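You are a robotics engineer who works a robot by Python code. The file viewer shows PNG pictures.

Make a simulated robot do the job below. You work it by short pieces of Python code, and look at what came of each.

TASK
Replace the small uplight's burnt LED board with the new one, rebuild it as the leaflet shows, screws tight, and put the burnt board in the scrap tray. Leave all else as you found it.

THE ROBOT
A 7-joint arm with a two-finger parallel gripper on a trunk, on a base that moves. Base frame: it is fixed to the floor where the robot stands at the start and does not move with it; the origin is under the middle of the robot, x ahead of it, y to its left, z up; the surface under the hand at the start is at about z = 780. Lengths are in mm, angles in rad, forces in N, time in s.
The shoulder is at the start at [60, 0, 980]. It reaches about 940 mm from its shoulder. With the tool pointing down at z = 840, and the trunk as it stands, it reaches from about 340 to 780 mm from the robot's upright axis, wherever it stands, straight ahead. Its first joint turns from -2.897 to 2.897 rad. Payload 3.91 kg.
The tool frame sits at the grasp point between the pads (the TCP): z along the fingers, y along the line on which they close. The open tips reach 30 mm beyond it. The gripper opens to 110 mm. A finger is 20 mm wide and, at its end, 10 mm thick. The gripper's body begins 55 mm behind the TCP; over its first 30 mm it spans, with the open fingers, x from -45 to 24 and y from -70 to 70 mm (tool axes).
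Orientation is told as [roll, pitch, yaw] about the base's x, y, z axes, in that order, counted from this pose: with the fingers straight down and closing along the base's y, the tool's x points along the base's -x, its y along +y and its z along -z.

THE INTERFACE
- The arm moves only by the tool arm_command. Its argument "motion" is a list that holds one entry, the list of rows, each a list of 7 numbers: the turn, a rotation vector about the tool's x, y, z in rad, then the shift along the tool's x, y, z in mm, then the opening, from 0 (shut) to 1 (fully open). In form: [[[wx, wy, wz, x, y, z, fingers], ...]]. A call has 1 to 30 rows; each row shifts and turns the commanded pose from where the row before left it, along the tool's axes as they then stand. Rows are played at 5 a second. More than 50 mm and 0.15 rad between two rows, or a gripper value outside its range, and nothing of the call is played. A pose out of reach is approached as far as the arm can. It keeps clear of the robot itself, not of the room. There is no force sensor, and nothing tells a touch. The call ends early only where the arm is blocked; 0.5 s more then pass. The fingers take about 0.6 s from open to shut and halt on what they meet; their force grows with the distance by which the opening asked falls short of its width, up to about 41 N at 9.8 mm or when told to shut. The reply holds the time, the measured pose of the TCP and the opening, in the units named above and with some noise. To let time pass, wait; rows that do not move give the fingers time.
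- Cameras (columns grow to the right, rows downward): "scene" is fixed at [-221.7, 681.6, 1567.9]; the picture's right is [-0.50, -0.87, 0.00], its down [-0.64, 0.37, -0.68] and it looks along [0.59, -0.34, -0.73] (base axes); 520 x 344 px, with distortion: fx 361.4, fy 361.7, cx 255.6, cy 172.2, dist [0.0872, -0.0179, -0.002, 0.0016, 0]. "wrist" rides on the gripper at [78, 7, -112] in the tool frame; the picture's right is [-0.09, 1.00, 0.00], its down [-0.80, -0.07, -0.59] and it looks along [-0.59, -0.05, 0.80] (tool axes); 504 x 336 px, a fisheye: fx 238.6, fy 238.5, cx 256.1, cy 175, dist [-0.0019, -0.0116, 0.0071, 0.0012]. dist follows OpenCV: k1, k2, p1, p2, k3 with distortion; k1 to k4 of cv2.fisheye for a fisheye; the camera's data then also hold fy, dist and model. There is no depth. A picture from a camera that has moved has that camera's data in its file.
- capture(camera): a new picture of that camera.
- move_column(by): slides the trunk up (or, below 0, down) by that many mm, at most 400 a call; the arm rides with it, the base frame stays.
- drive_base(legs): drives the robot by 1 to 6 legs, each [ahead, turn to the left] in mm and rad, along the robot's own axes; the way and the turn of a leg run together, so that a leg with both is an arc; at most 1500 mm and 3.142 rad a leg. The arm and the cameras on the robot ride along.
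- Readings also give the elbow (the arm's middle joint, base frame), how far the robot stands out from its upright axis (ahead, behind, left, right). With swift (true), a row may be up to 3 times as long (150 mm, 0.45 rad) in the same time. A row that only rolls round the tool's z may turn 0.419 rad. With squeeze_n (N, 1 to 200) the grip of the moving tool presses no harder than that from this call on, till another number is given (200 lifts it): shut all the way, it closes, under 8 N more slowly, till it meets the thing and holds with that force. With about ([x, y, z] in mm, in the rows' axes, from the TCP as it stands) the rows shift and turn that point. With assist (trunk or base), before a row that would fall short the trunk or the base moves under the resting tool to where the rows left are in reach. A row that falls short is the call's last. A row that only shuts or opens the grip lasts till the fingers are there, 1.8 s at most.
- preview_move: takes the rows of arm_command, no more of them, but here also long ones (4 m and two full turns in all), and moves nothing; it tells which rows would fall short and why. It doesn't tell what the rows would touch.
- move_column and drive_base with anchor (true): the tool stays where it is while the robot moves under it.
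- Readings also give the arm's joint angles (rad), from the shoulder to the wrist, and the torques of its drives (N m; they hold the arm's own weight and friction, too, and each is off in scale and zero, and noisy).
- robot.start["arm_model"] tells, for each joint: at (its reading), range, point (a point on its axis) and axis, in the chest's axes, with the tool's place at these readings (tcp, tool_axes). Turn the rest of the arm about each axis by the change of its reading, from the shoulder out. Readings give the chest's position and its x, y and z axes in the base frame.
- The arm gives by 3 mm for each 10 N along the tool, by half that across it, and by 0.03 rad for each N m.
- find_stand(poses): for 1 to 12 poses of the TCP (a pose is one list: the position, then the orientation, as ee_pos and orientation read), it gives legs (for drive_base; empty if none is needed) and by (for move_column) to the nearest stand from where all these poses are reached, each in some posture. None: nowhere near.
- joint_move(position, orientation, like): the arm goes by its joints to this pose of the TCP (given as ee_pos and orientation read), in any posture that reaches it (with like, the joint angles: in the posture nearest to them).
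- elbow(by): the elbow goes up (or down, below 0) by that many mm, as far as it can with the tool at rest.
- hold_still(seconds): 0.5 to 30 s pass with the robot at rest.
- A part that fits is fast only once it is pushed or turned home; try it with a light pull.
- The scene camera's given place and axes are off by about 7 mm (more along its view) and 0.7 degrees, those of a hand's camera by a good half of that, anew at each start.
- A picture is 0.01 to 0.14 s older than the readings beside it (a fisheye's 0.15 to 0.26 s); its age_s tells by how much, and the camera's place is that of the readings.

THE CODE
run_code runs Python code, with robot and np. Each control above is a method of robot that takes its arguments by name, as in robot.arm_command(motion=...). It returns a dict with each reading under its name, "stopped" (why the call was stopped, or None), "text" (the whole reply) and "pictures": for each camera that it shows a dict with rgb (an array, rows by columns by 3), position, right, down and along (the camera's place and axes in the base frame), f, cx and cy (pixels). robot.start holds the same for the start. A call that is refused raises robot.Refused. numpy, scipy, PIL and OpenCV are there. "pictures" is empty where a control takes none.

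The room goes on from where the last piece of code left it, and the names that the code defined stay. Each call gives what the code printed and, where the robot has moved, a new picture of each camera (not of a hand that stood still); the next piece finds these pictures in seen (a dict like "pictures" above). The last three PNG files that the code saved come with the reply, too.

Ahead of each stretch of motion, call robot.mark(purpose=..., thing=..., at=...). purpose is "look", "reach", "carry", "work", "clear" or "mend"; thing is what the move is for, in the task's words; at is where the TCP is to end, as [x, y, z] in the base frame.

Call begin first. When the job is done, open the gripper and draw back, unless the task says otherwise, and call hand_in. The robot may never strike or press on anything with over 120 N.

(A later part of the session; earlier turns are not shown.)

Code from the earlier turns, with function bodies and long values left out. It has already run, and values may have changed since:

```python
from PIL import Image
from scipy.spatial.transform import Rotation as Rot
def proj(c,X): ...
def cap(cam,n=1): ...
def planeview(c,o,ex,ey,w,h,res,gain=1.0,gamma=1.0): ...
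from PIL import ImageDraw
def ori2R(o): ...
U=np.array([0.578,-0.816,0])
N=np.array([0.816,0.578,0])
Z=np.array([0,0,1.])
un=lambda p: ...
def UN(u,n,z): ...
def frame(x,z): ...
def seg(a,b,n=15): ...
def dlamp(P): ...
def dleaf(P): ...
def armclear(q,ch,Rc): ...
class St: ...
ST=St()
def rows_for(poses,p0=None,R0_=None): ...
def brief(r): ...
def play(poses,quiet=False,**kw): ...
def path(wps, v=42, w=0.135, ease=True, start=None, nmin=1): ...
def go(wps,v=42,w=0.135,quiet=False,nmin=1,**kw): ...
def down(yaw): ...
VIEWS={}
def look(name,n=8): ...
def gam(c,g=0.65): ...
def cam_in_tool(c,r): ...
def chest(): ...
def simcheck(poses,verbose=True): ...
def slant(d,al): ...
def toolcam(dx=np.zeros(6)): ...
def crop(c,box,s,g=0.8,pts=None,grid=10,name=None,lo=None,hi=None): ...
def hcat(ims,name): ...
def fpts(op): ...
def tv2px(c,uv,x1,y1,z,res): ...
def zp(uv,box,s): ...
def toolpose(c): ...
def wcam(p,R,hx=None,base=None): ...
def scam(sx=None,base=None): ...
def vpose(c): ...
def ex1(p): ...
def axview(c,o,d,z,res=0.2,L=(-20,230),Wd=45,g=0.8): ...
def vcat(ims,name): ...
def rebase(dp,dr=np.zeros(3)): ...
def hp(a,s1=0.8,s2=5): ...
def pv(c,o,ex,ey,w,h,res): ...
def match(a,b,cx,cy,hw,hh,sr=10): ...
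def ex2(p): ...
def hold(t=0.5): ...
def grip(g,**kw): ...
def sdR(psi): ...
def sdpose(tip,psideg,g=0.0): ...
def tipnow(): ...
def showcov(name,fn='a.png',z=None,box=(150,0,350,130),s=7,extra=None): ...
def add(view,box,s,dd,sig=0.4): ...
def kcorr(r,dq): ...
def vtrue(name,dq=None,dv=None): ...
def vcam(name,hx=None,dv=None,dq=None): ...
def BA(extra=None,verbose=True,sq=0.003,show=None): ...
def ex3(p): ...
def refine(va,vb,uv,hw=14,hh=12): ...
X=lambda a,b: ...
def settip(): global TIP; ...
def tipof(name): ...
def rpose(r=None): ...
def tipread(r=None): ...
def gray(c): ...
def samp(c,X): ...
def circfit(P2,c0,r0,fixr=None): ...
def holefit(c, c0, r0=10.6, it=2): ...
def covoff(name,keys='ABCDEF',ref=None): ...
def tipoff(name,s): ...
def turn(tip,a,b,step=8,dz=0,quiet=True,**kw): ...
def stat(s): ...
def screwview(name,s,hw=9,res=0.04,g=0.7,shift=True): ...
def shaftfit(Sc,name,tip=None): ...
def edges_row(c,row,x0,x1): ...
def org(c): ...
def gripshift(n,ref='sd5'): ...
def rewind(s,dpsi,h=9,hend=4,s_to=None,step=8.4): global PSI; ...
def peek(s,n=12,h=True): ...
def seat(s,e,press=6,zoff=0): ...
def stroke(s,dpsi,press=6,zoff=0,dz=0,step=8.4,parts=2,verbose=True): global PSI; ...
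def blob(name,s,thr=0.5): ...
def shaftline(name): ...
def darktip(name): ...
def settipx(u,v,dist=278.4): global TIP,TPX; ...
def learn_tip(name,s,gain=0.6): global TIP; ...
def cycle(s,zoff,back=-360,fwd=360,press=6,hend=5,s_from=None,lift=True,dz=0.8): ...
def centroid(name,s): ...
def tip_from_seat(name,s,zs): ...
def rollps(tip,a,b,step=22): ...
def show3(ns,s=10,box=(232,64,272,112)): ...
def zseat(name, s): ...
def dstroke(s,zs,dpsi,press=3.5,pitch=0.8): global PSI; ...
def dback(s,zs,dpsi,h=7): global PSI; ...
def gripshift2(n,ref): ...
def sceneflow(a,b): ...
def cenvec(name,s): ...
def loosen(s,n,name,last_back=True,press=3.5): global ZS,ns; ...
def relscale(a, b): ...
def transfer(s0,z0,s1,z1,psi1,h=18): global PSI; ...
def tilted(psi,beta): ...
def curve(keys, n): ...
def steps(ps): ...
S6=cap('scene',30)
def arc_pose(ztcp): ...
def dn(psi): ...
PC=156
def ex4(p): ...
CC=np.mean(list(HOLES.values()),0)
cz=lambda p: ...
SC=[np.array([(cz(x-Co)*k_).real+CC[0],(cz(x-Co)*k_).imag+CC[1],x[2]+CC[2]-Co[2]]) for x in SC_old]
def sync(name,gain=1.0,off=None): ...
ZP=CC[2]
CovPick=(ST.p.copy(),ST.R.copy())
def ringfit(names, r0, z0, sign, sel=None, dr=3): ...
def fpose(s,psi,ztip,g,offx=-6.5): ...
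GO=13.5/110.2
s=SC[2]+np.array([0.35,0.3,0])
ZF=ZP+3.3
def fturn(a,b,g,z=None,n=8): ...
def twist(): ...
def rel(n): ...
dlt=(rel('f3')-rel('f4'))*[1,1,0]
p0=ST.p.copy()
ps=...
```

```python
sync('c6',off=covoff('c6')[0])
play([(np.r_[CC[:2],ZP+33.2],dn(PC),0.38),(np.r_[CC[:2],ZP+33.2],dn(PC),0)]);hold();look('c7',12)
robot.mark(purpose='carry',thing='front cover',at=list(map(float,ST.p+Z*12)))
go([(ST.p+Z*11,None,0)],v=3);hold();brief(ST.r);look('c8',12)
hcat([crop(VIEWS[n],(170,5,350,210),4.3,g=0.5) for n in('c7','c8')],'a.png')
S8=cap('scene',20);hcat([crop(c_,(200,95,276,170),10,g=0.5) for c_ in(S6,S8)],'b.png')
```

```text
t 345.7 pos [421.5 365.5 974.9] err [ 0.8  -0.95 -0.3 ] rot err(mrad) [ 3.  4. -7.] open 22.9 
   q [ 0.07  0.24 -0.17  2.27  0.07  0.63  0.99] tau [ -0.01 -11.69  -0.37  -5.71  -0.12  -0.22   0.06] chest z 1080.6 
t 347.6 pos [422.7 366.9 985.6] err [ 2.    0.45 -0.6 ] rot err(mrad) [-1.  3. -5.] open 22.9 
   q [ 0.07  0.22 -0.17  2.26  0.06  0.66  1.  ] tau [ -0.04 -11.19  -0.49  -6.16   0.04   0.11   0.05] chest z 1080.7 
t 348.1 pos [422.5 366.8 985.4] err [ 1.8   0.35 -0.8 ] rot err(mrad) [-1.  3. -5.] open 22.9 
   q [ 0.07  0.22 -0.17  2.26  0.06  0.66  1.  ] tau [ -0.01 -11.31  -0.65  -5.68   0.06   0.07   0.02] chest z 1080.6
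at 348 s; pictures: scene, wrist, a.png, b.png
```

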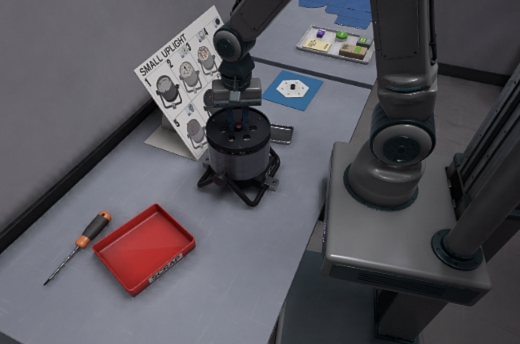

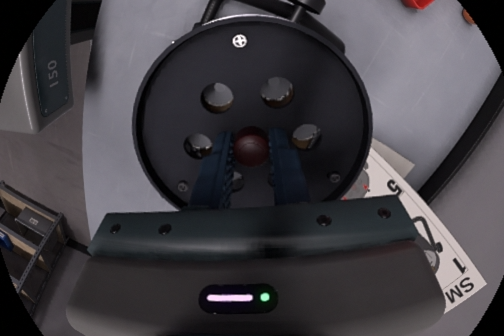

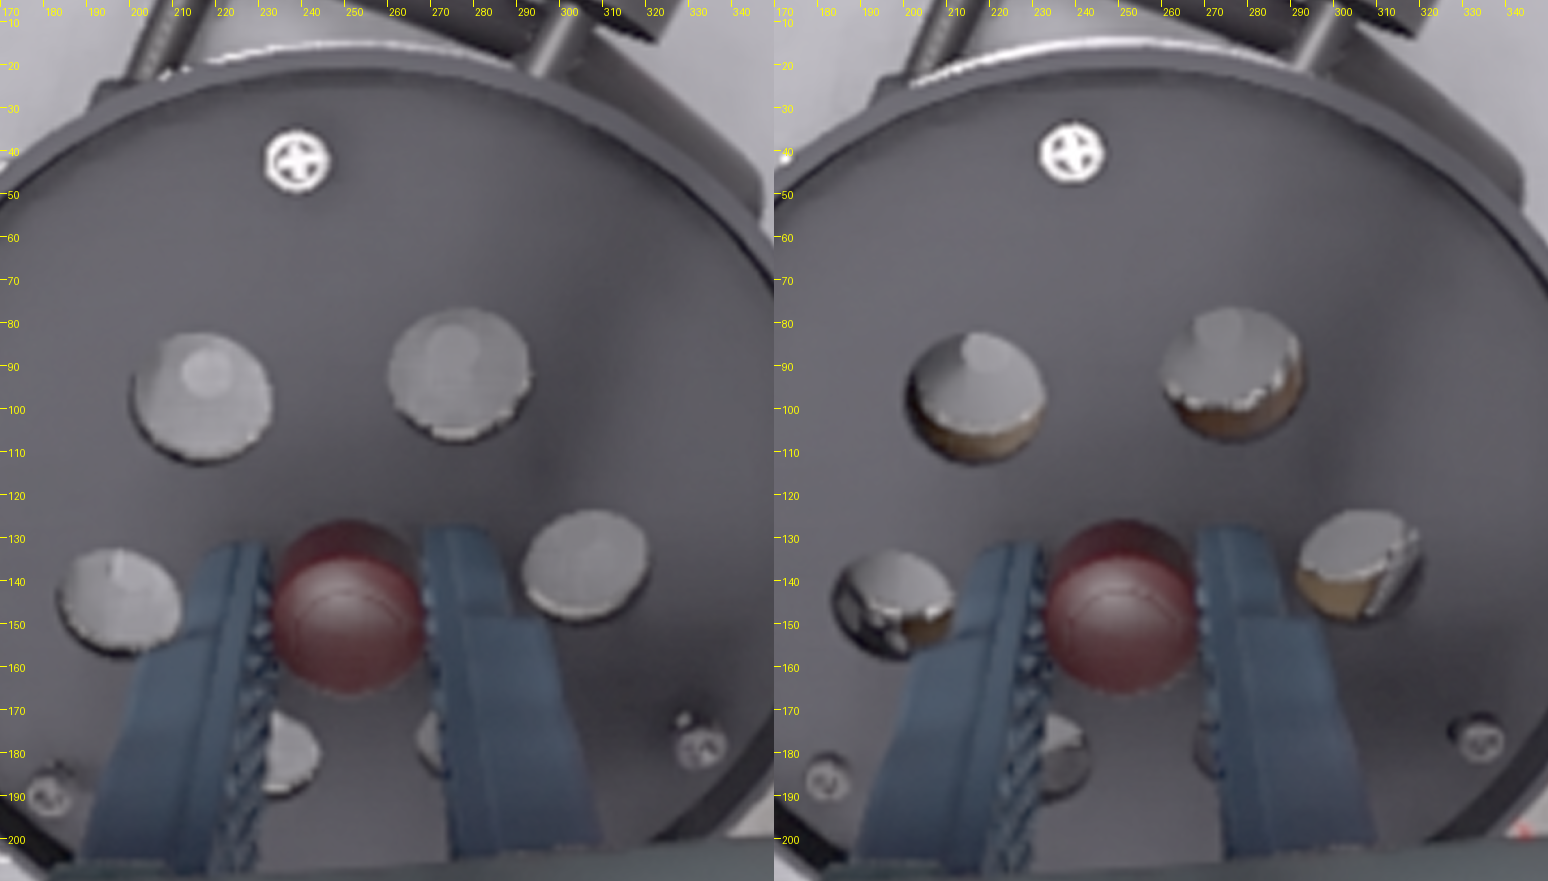

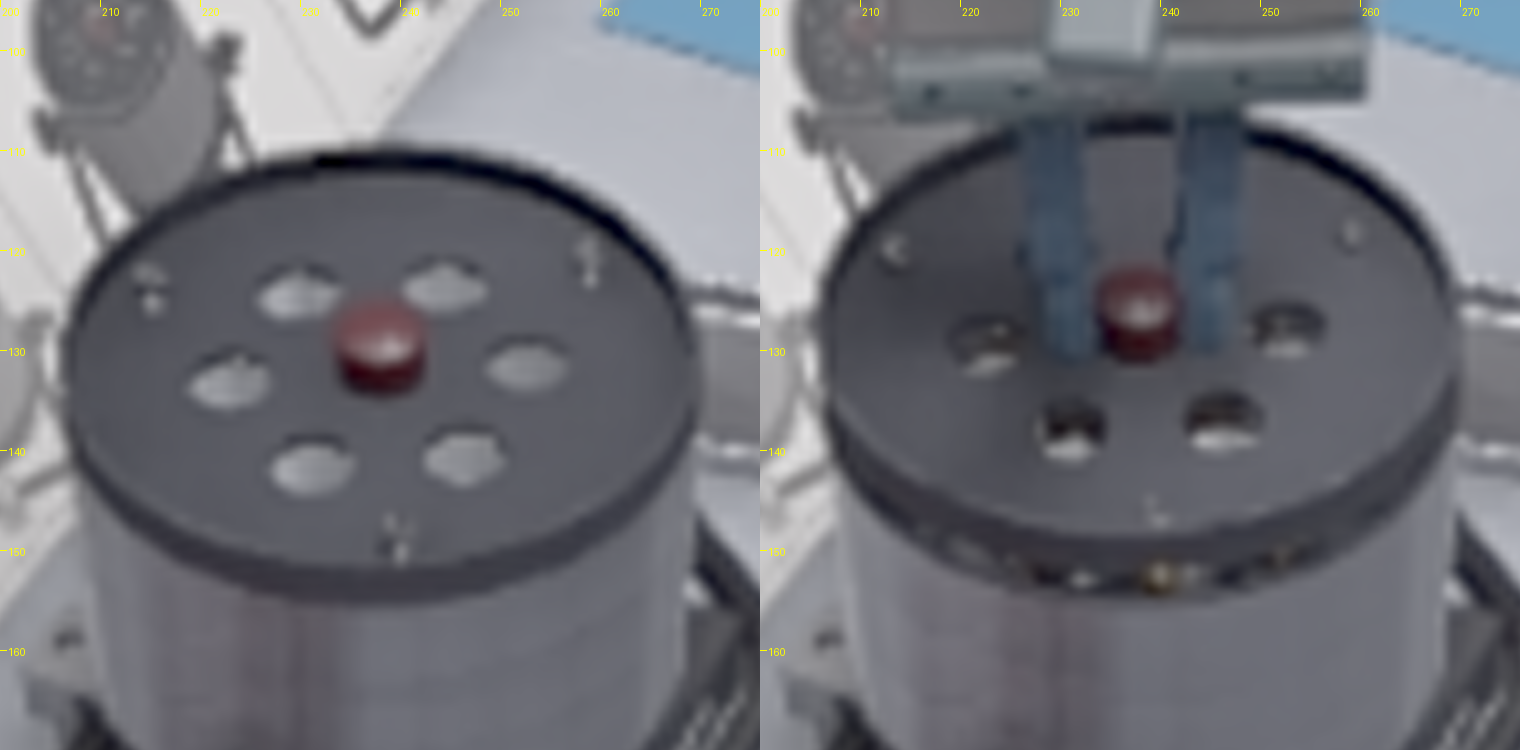

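```python
look('c8',30)
rows_=[]
for box in((222,26,256,60),(166,170,200,204),(315,160,349,194)):
    rows_.append(hcat([crop(VIEWS[n],box,11,g=0.45,lo=40,hi=255 if box[1]<100 else 170) for n in('c3','c4','c7','c8')],'t.png'))
vcat(rows_,'a.png')
import os;os.remove('t.png')
```

```text
at 348 s; pictures: a.png
```

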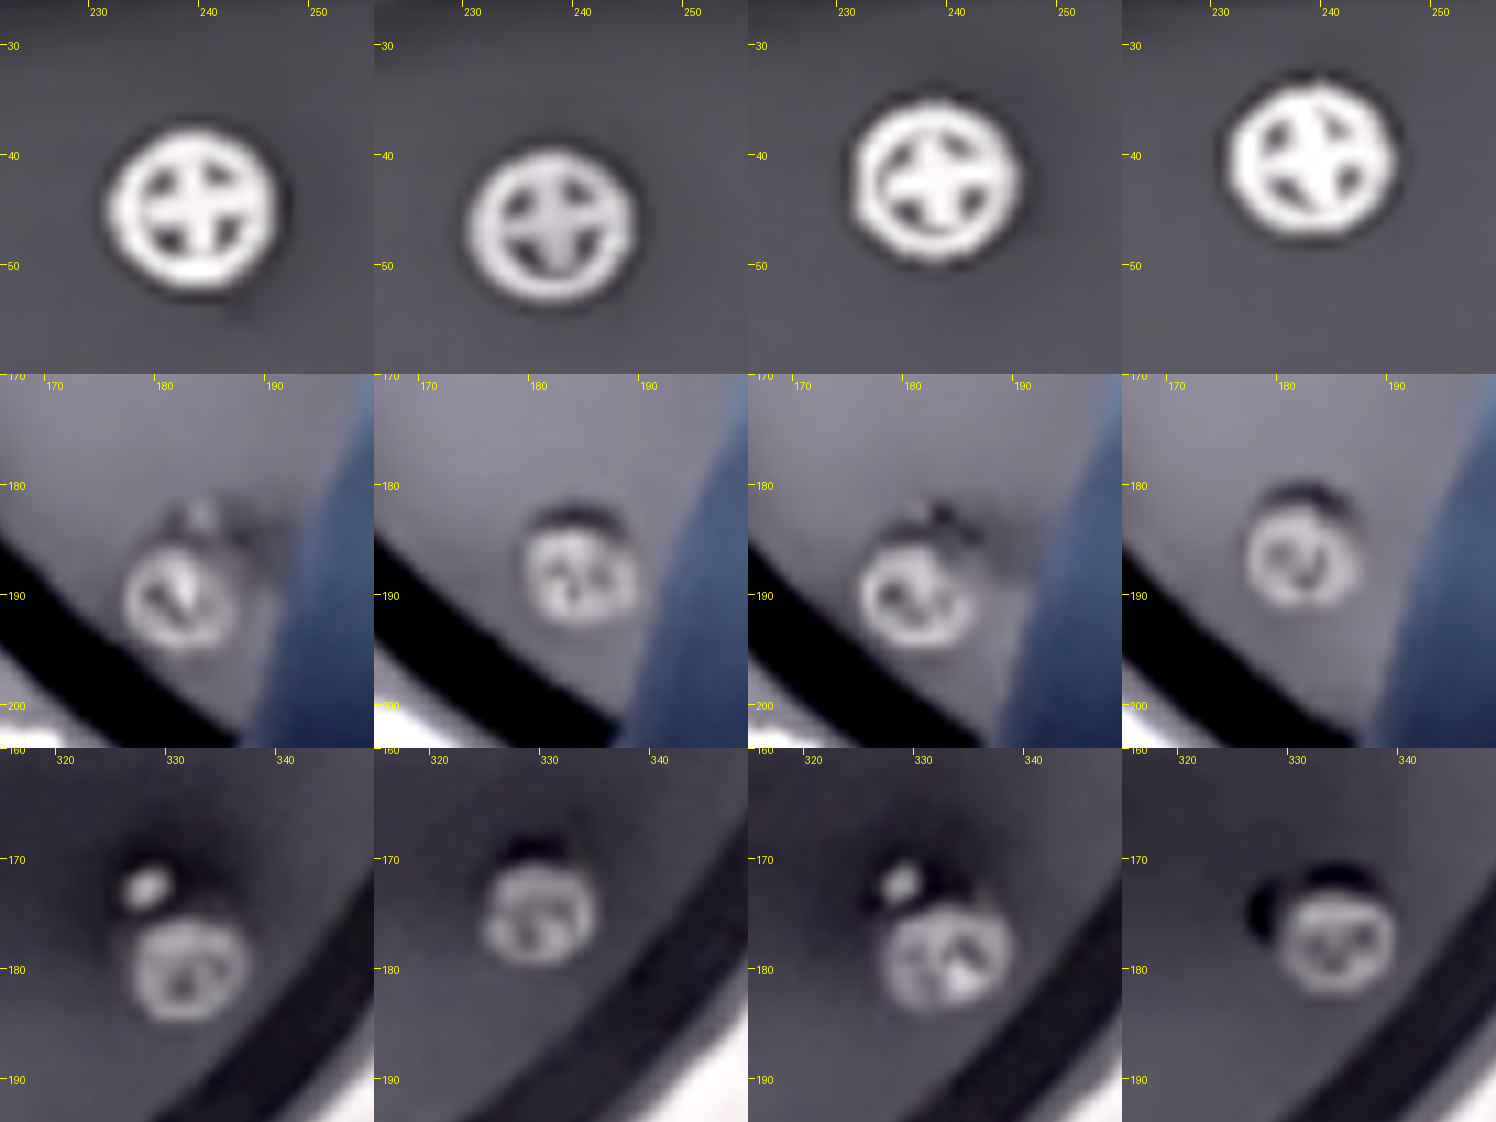

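```python
def unview(c,u0,u1,n0,n1,z,res,grid=20,g=0.7,pts=None,circ=None):
    im=Image.fromarray(planeview(c,UN(u0,n1,z),U,-N,u1-u0,n1-n0,res,1,g));d_=ImageDraw.Draw(im)
    for u in np.arange(np.ceil(u0/grid)*grid,u1,grid):
        d_.text(((u-u0)/res-8,2),'%g'%u,fill=(255,255,0))
        for n in np.arange(np.ceil(n0/grid)*grid,n1,grid):
            a,b=(u-u0)/res,(n1-n)/res;d_.line([(a-2,b),(a+2,b)],fill=(0,255,255));d_.line([(a,b-2),(a,b+2)],fill=(0,255,255))
    for n in np.arange(np.ceil(n0/grid)*grid,n1,grid): d_.text((2,(n1-n)/res-5),'%g'%n,fill=(255,255,0))
    for (u,n,r) in (circ or []): d_.ellipse([(u-r-u0)/res,(n1-n-r)/res,(u+r-u0)/res,(n1-n+r)/res],outline=(255,0,0))
    return im
hcat([unview(vcam(n),20,260,420,640,790,0.45) for n in('h38','h52','start2')],'a.png')
hcat([unview(vcam(n),-20,140,470,640,z,0.4) for n,z in(('h38',870),('h52',870),('start2',870),('h31',870))],'b.png')
print(un(CC))
```

```text
[-55.86 555.1  942.  ]
at 348 s; pictures: a.png, b.png
```

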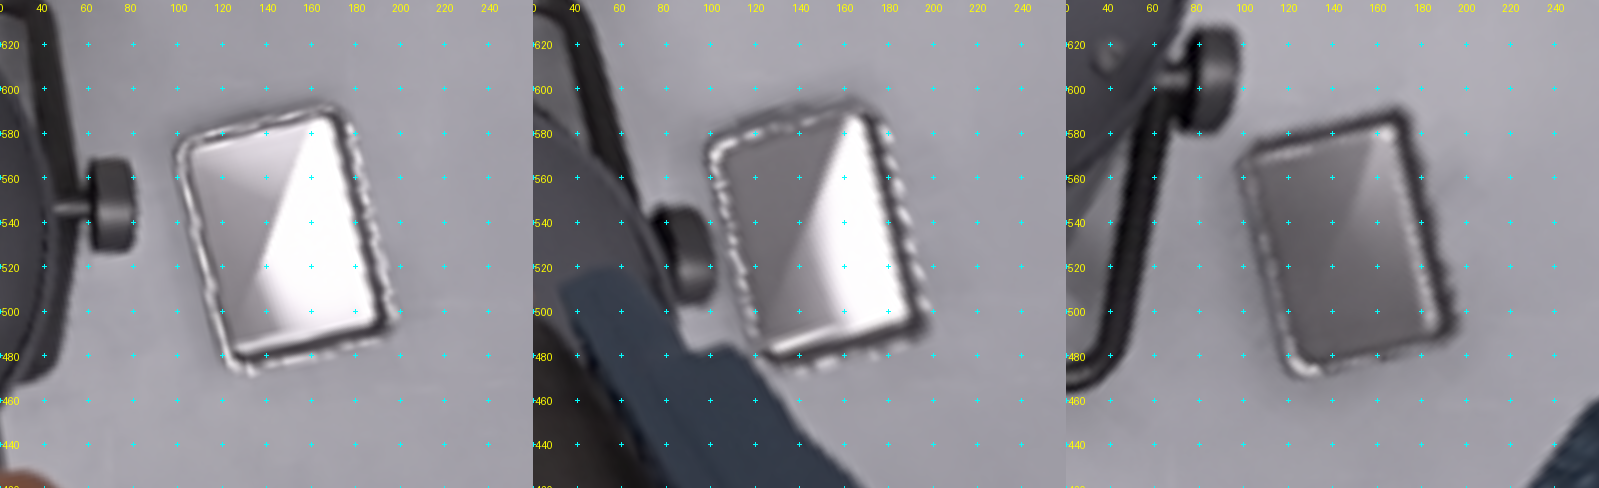

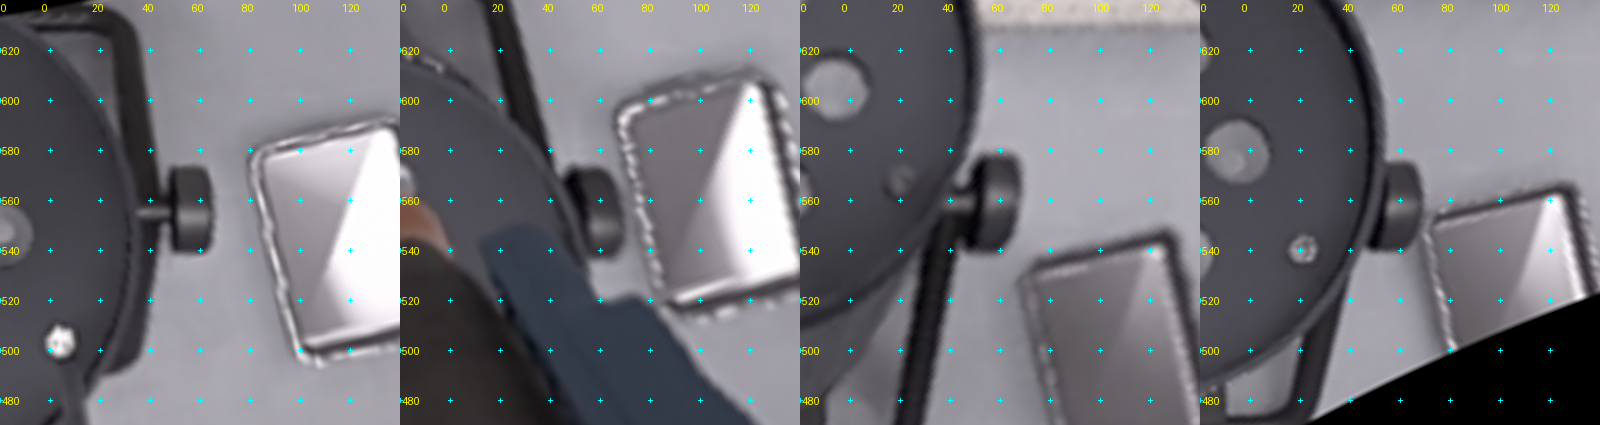

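```python
CovRest=UN(159,532,0)
ps=path([(np.r_[CC[:2],1003],None,0),(UN(20,545,1012),None,0),(UN(150,532,985),None,0),(UN(164,531,900),None,0),(CovRest+Z*836,None,0)],v=24)
for p,R,g in ps: 
    x=un(p);assert x[2]>998 or x[0]<-50 or x[0]>118,x
simcheck(ps);robot.mark(purpose='carry',thing='front cover',at=list(map(float,CovRest+Z*825)))
play(ps);hold();look('c9',12)
crop(VIEWS['c9'],(130,0,390,210),4.5,g=0.55,name='a.png')
S9=cap('scene',20);crop(S9,(190,70,330,200),9,g=0.7,name='b.png')
```

```text
rows 17 arm clearance lamp/leaf [120. 242.] q end [ 0.64  0.65 -0.18  2.2   0.34  0.32  0.17] qmin [ 0.06  0.16 -0.34  2.17  0.05  0.32  0.17] qmax [ 0.64  0.65 -0.17  2.25  0.34  0.74  1.01]
t 351.8 pos [526.6 176.9 836.3] err [ 0.59 -0.85  0.3 ] rot err(mrad) [-3.  3. -5.] open 22.9 
   q [ 0.64  0.64 -0.18  2.2   0.34  0.33  0.18] tau [  0.39 -17.42  -1.12  -3.74   0.04  -0.01   0.02] chest z 1080.6
at 352 s; pictures: scene, wrist, a.png, b.png
```

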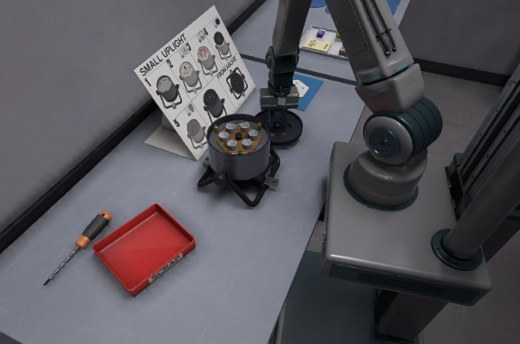

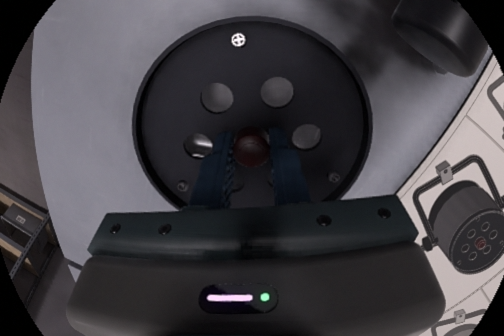

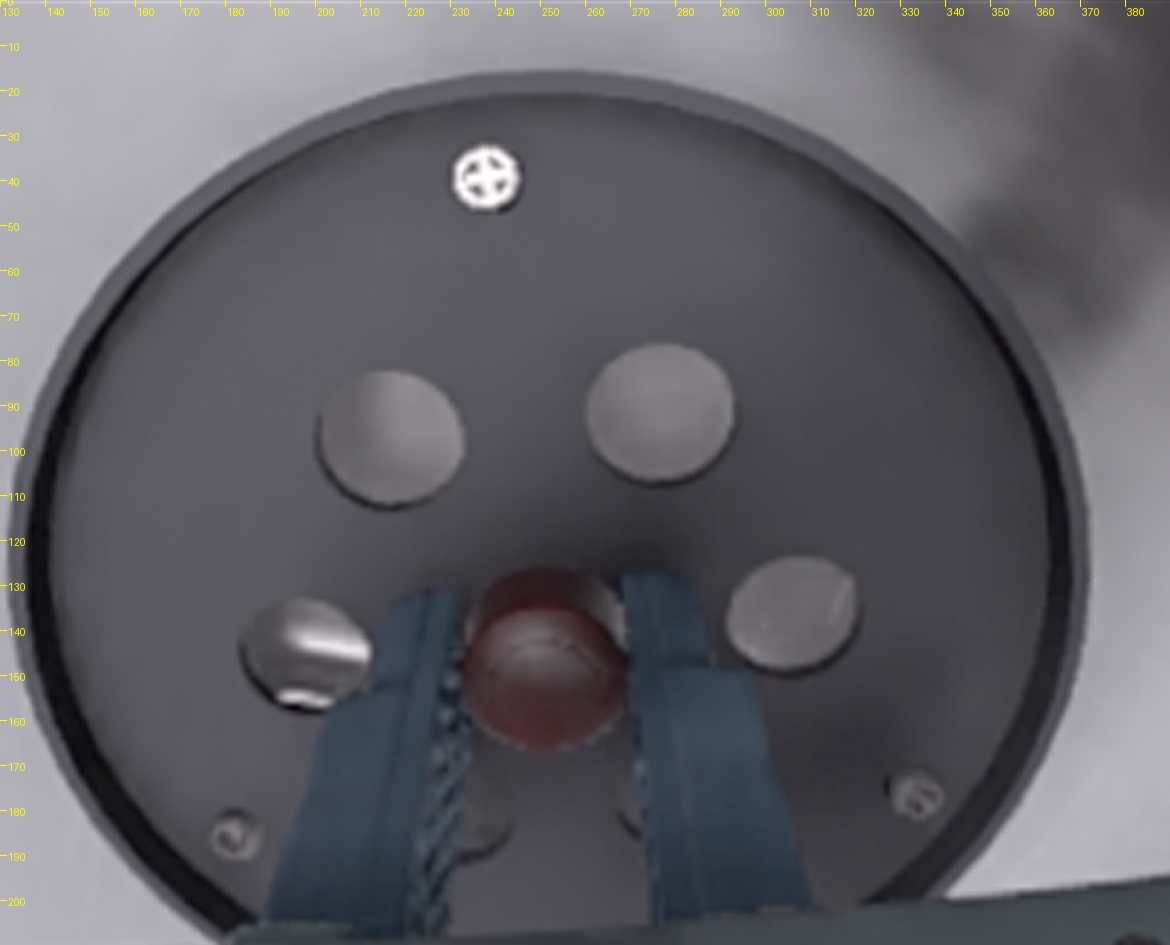

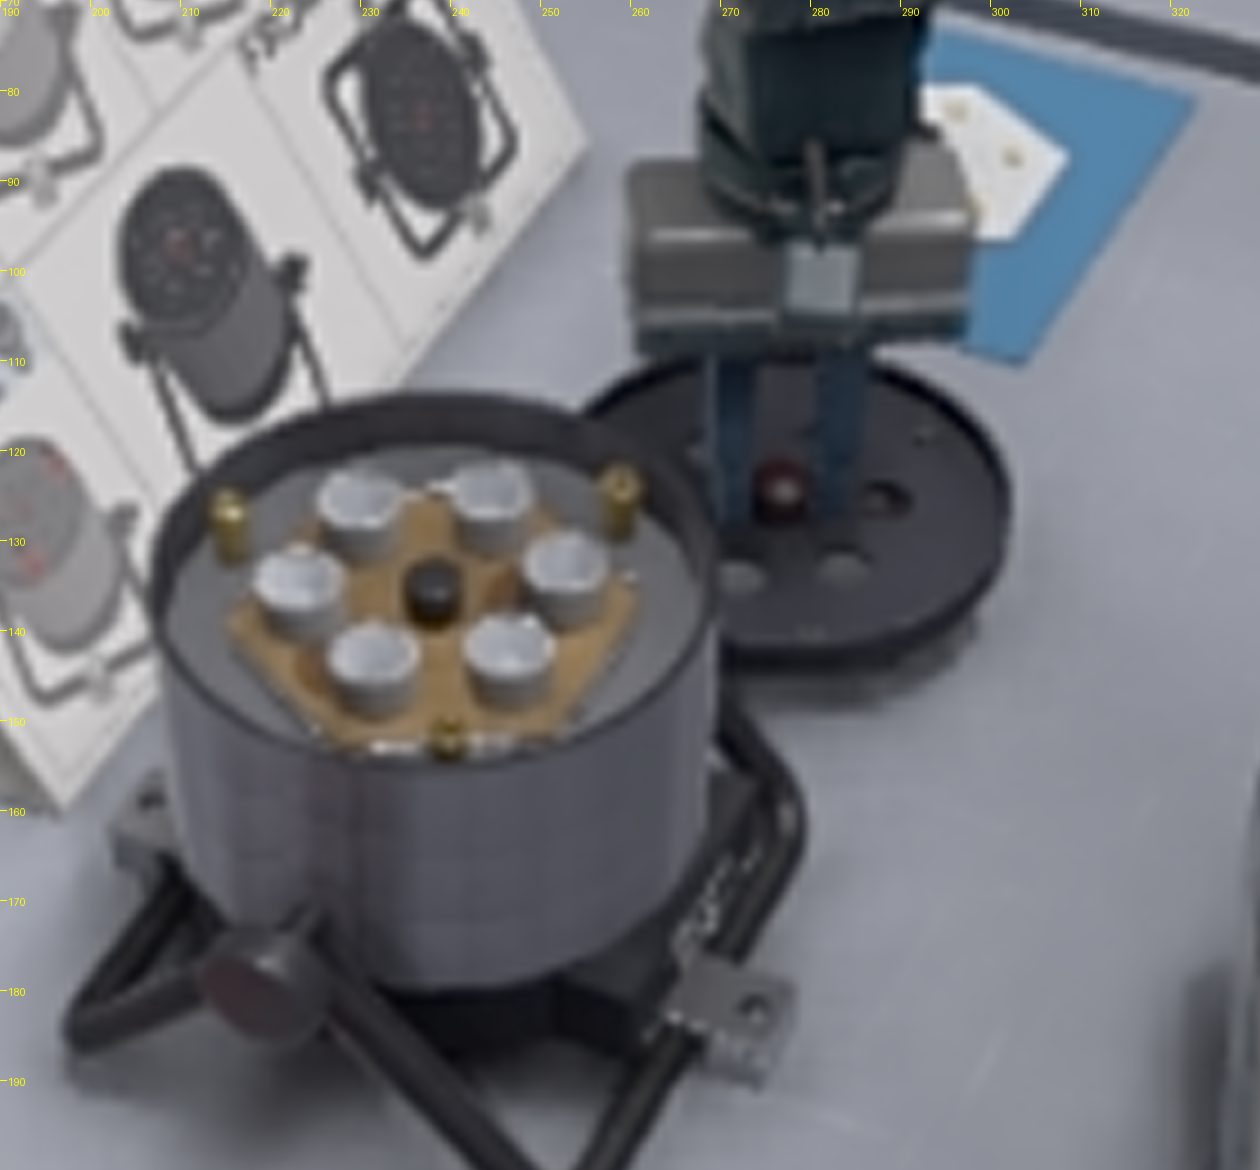

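```python
def descend(zlist,v=3,thr=1.6,ref=None):
    t0=np.array(ST.r['joint torques']) if ref is None else ref;e0=ST.r['ee_pos'][2]-ST.p[2]
    for z in zlist:
        go([(np.r_[ST.p[:2],z],None,None)],v=v,quiet=True);r=ST.r;dt=np.array(r['joint torques'])-t0;ez=r['ee_pos'][2]-z-e0
        print('z cmd %.1f got %.1f give %.1f'%(z,r['ee_pos'][2],ez),'dtau',dt[[1,3,5]],'rot',np.round(1000*Rot.from_matrix(ori2R(r['orientation'])@ST.R.T).as_rotvec()))
        if dt[1]>thr and ez>0.7: return True
    return False
descend([825,822.5,820,817.5],v=4)
look('c10');crop(VIEWS['c10'],(130,0,390,210),4.5,g=0.55,name='a.png')
```

```text
z cmd 825.0 got 829.4 give 3.7 dtau [ 4.44  0.3  -0.65] rot [16.  2. -4.]
at 353 s; pictures: scene, wrist, a.png
```

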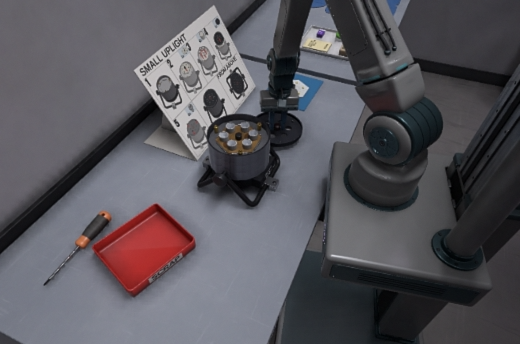

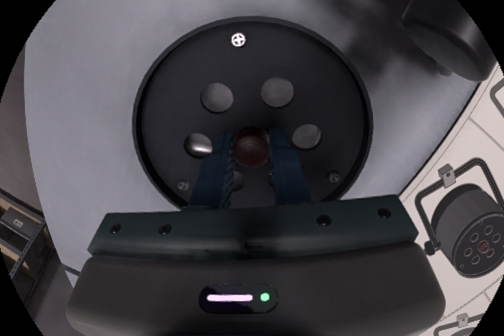

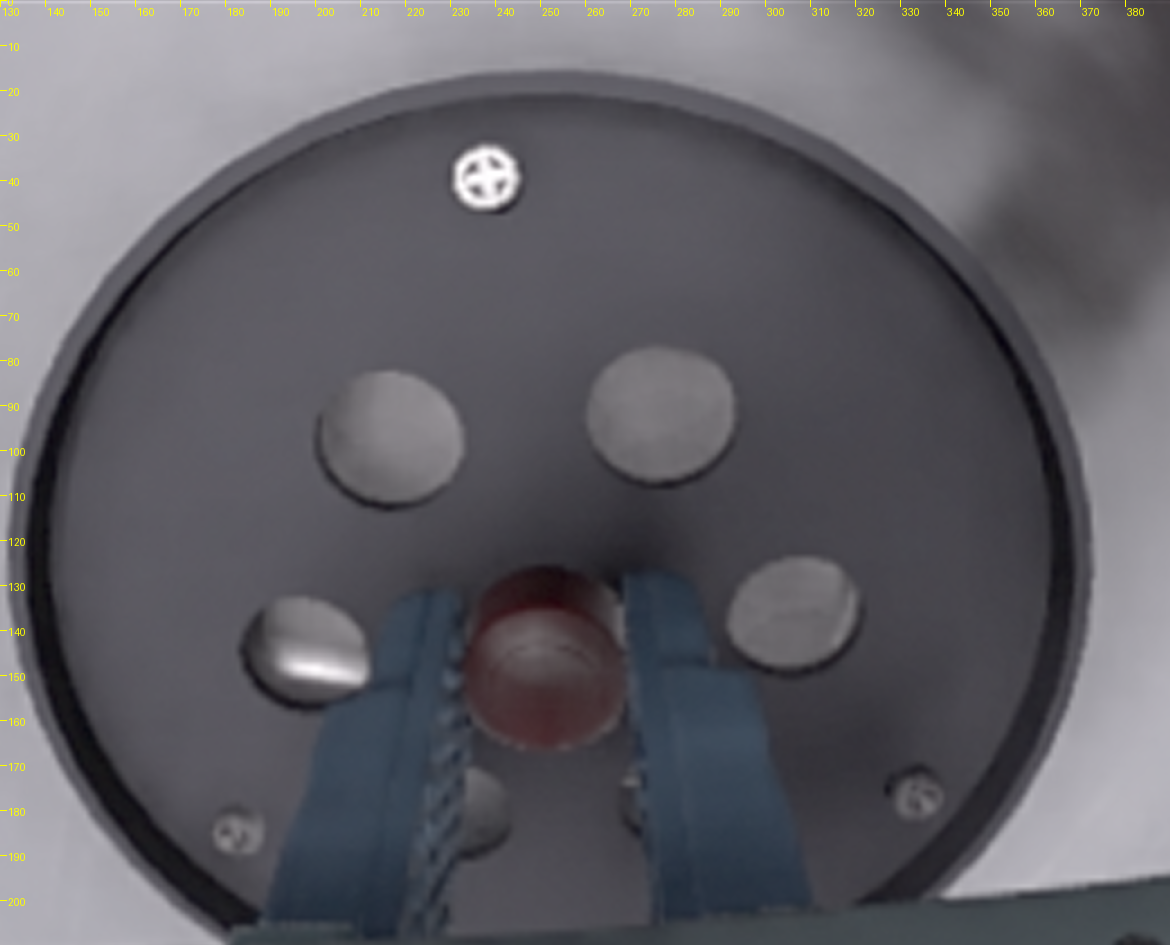

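```python
robot.mark(purpose='clear',thing='front cover',at=list(map(float,CovRest+Z*880)))
play([(CovRest+Z*827.3,ST.R,0),(CovRest+Z*827.3,ST.R,0.26),(CovRest+Z*827.3,ST.R,0.36)])
go([(CovRest+Z*870,None,0.36)],v=22);hold();look('c11',12)
crop(VIEWS['c11'],(130,0,390,210),4.5,g=0.55,name='a.png')
S9=cap('scene',20);crop(S9,(190,70,330,200),9,g=0.7,name='b.png')
```

```text
t 354.5 pos [527.4 175.9 828.5] err [ 1.39 -1.85  1.2 ] rot err(mrad) [-2.  3. -7.] open 39.9 
   q [ 0.65  0.67 -0.17  2.19  0.34  0.31  0.17] tau [  0.56 -16.14  -0.76  -3.19   0.07   0.02  -0.02] chest z 1080.6 
t 355.6 pos [527.8 176.2 867.5] err [ 1.79 -1.55 -2.5 ] rot err(mrad) [-2.  3. -7.] open 39.9 
   q [ 0.6   0.56 -0.23  2.2   0.31  0.41  0.21] tau [ -0.06 -15.11  -0.91  -3.93   0.09   0.06   0.07] chest z 1080.6
at 356 s; pictures: scene, wrist, a.png, b.png
```

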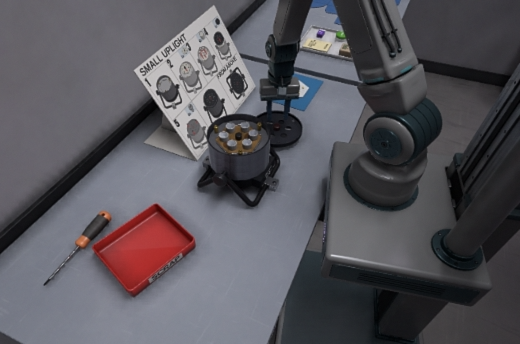

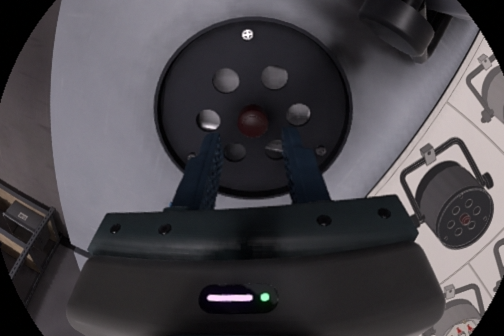

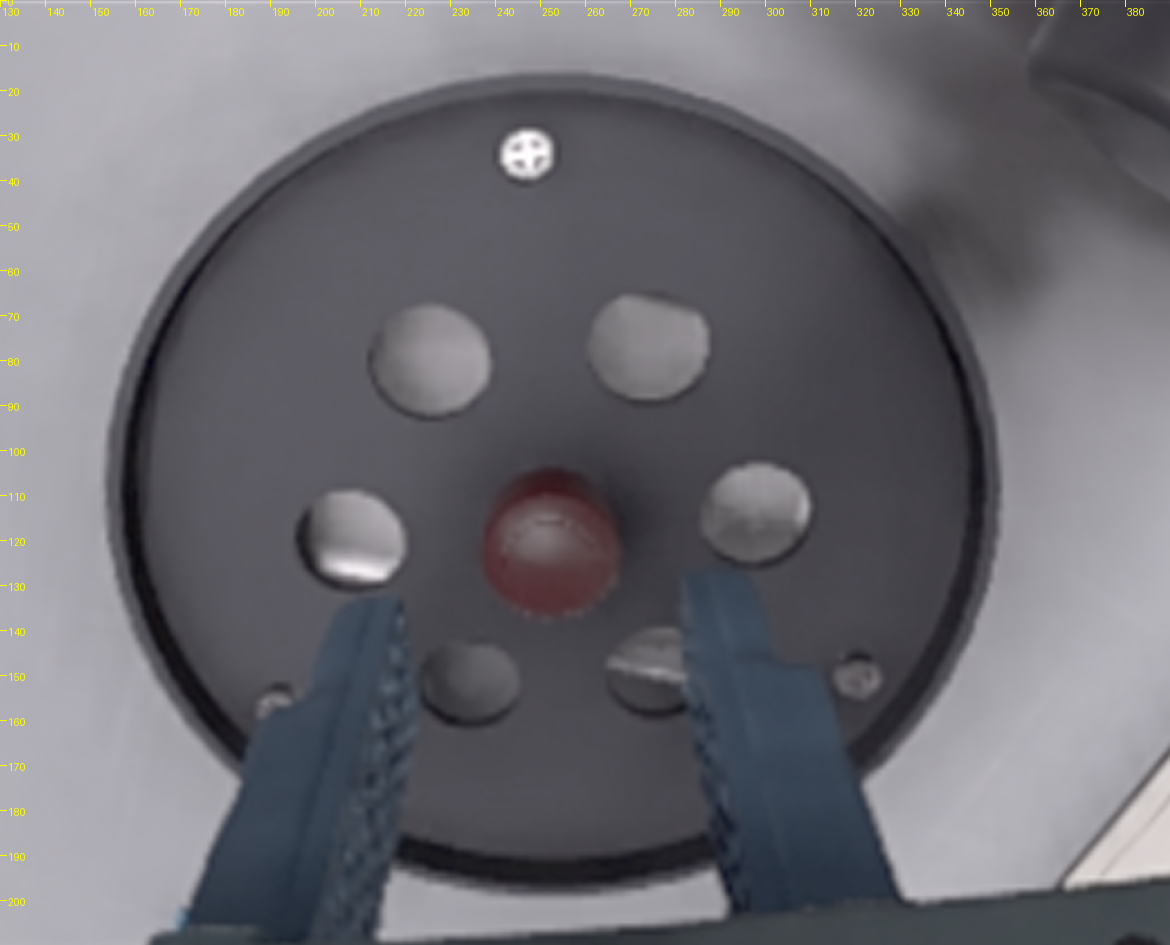

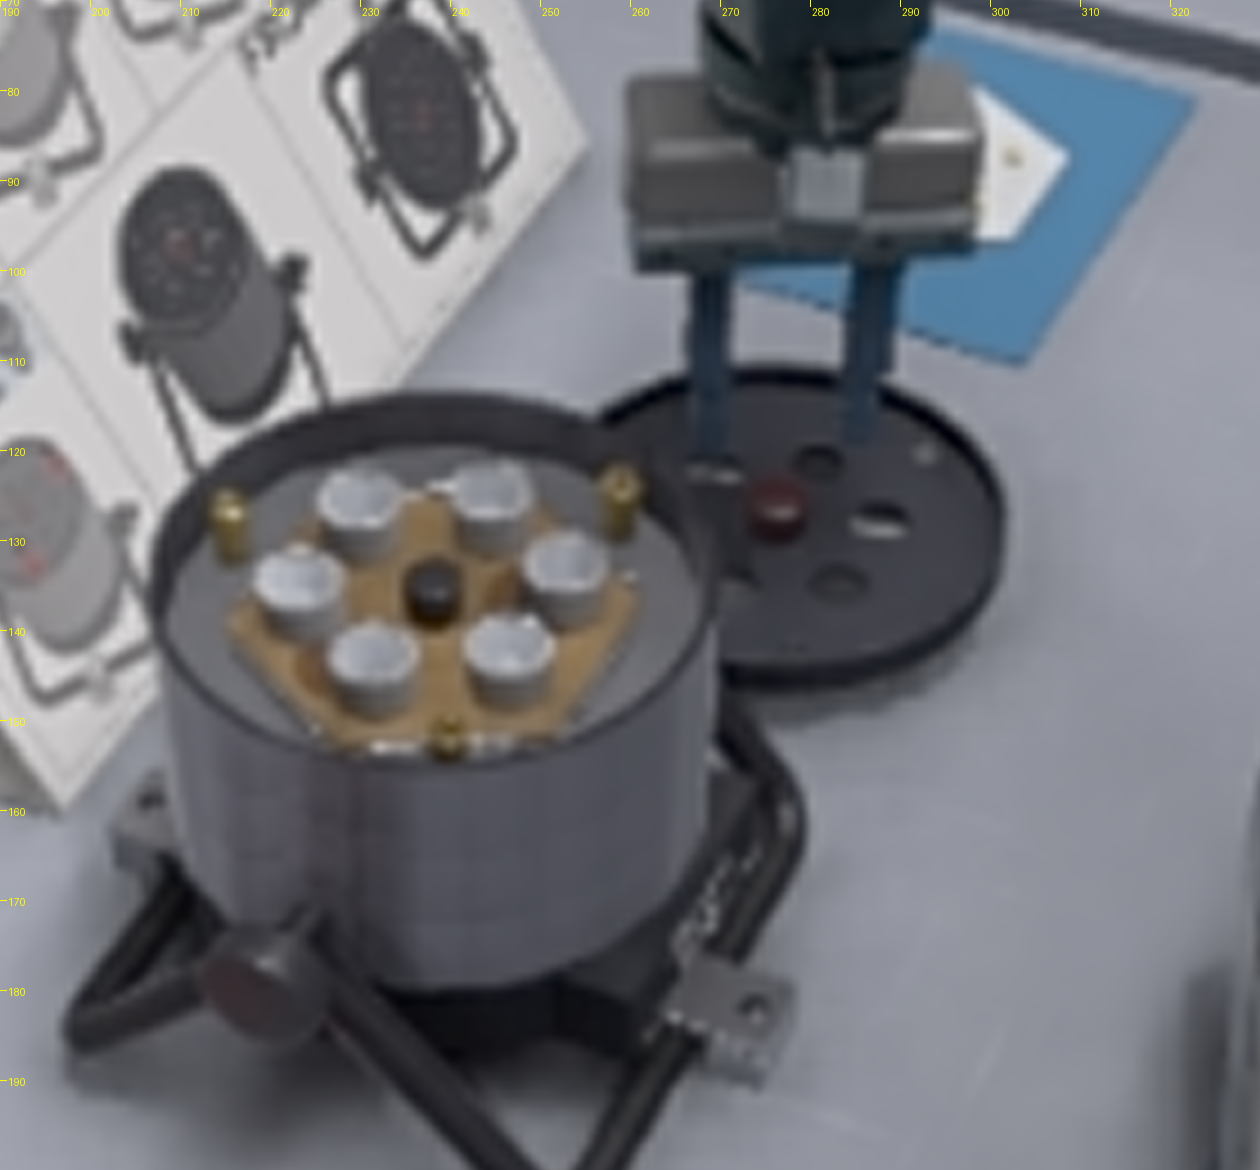

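```python
robot.mark(purpose='reach',thing='burnt LED board',at=[float(CC[0]),float(CC[1]),955])
ps=path([(UN(135,535,975),dn(165),0.3),(UN(10,548,1022),dn(180),0.24)],v=38);simcheck(ps);play(ps);hold();look('b1',16)
go([(np.r_[CC[:2],992],dn(186),0.24)],v=30);hold();look('b2',16)
crop(VIEWS['b1'],(190,0,420,210),6,g=0.7,name='a.png')
crop(VIEWS['b2'],(140,0,370,210),6,g=0.7,name='b.png')
```

```text
rows 8 arm clearance lamp/leaf [135. 269.] q end [ 0.23  0.14 -0.19  2.23  0.04  0.77  0.42] qmin [ 0.23  0.14 -0.3   2.2   0.04  0.45  0.21] qmax [ 0.58  0.51 -0.19  2.23  0.28  0.77  0.42]
t 358.2 pos [ 455.1  305.8 1022.3] err [ 2.15 -2.78  0.3 ] rot err(mrad) [-1.  2.  1.] open 26.8 
   q [ 0.24  0.14 -0.19  2.23  0.04  0.77  0.4 ] tau [ 0.68 -9.69 -0.16 -6.41  0.17  0.15 -0.05] chest z 1080.6 
t 359.9 pos [423.4 366.4 989.6] err [ 2.7  -0.05 -2.4 ] rot err(mrad) [ -2.   1. -10.] open 26.8 
   q [ 0.12  0.21 -0.11  2.26  0.04  0.68  0.5 ] tau [  0.57 -11.46  -0.36  -6.13   0.12   0.14  -0.01] chest z 1080.6
at 360 s; pictures: scene, wrist, a.png, b.png
```

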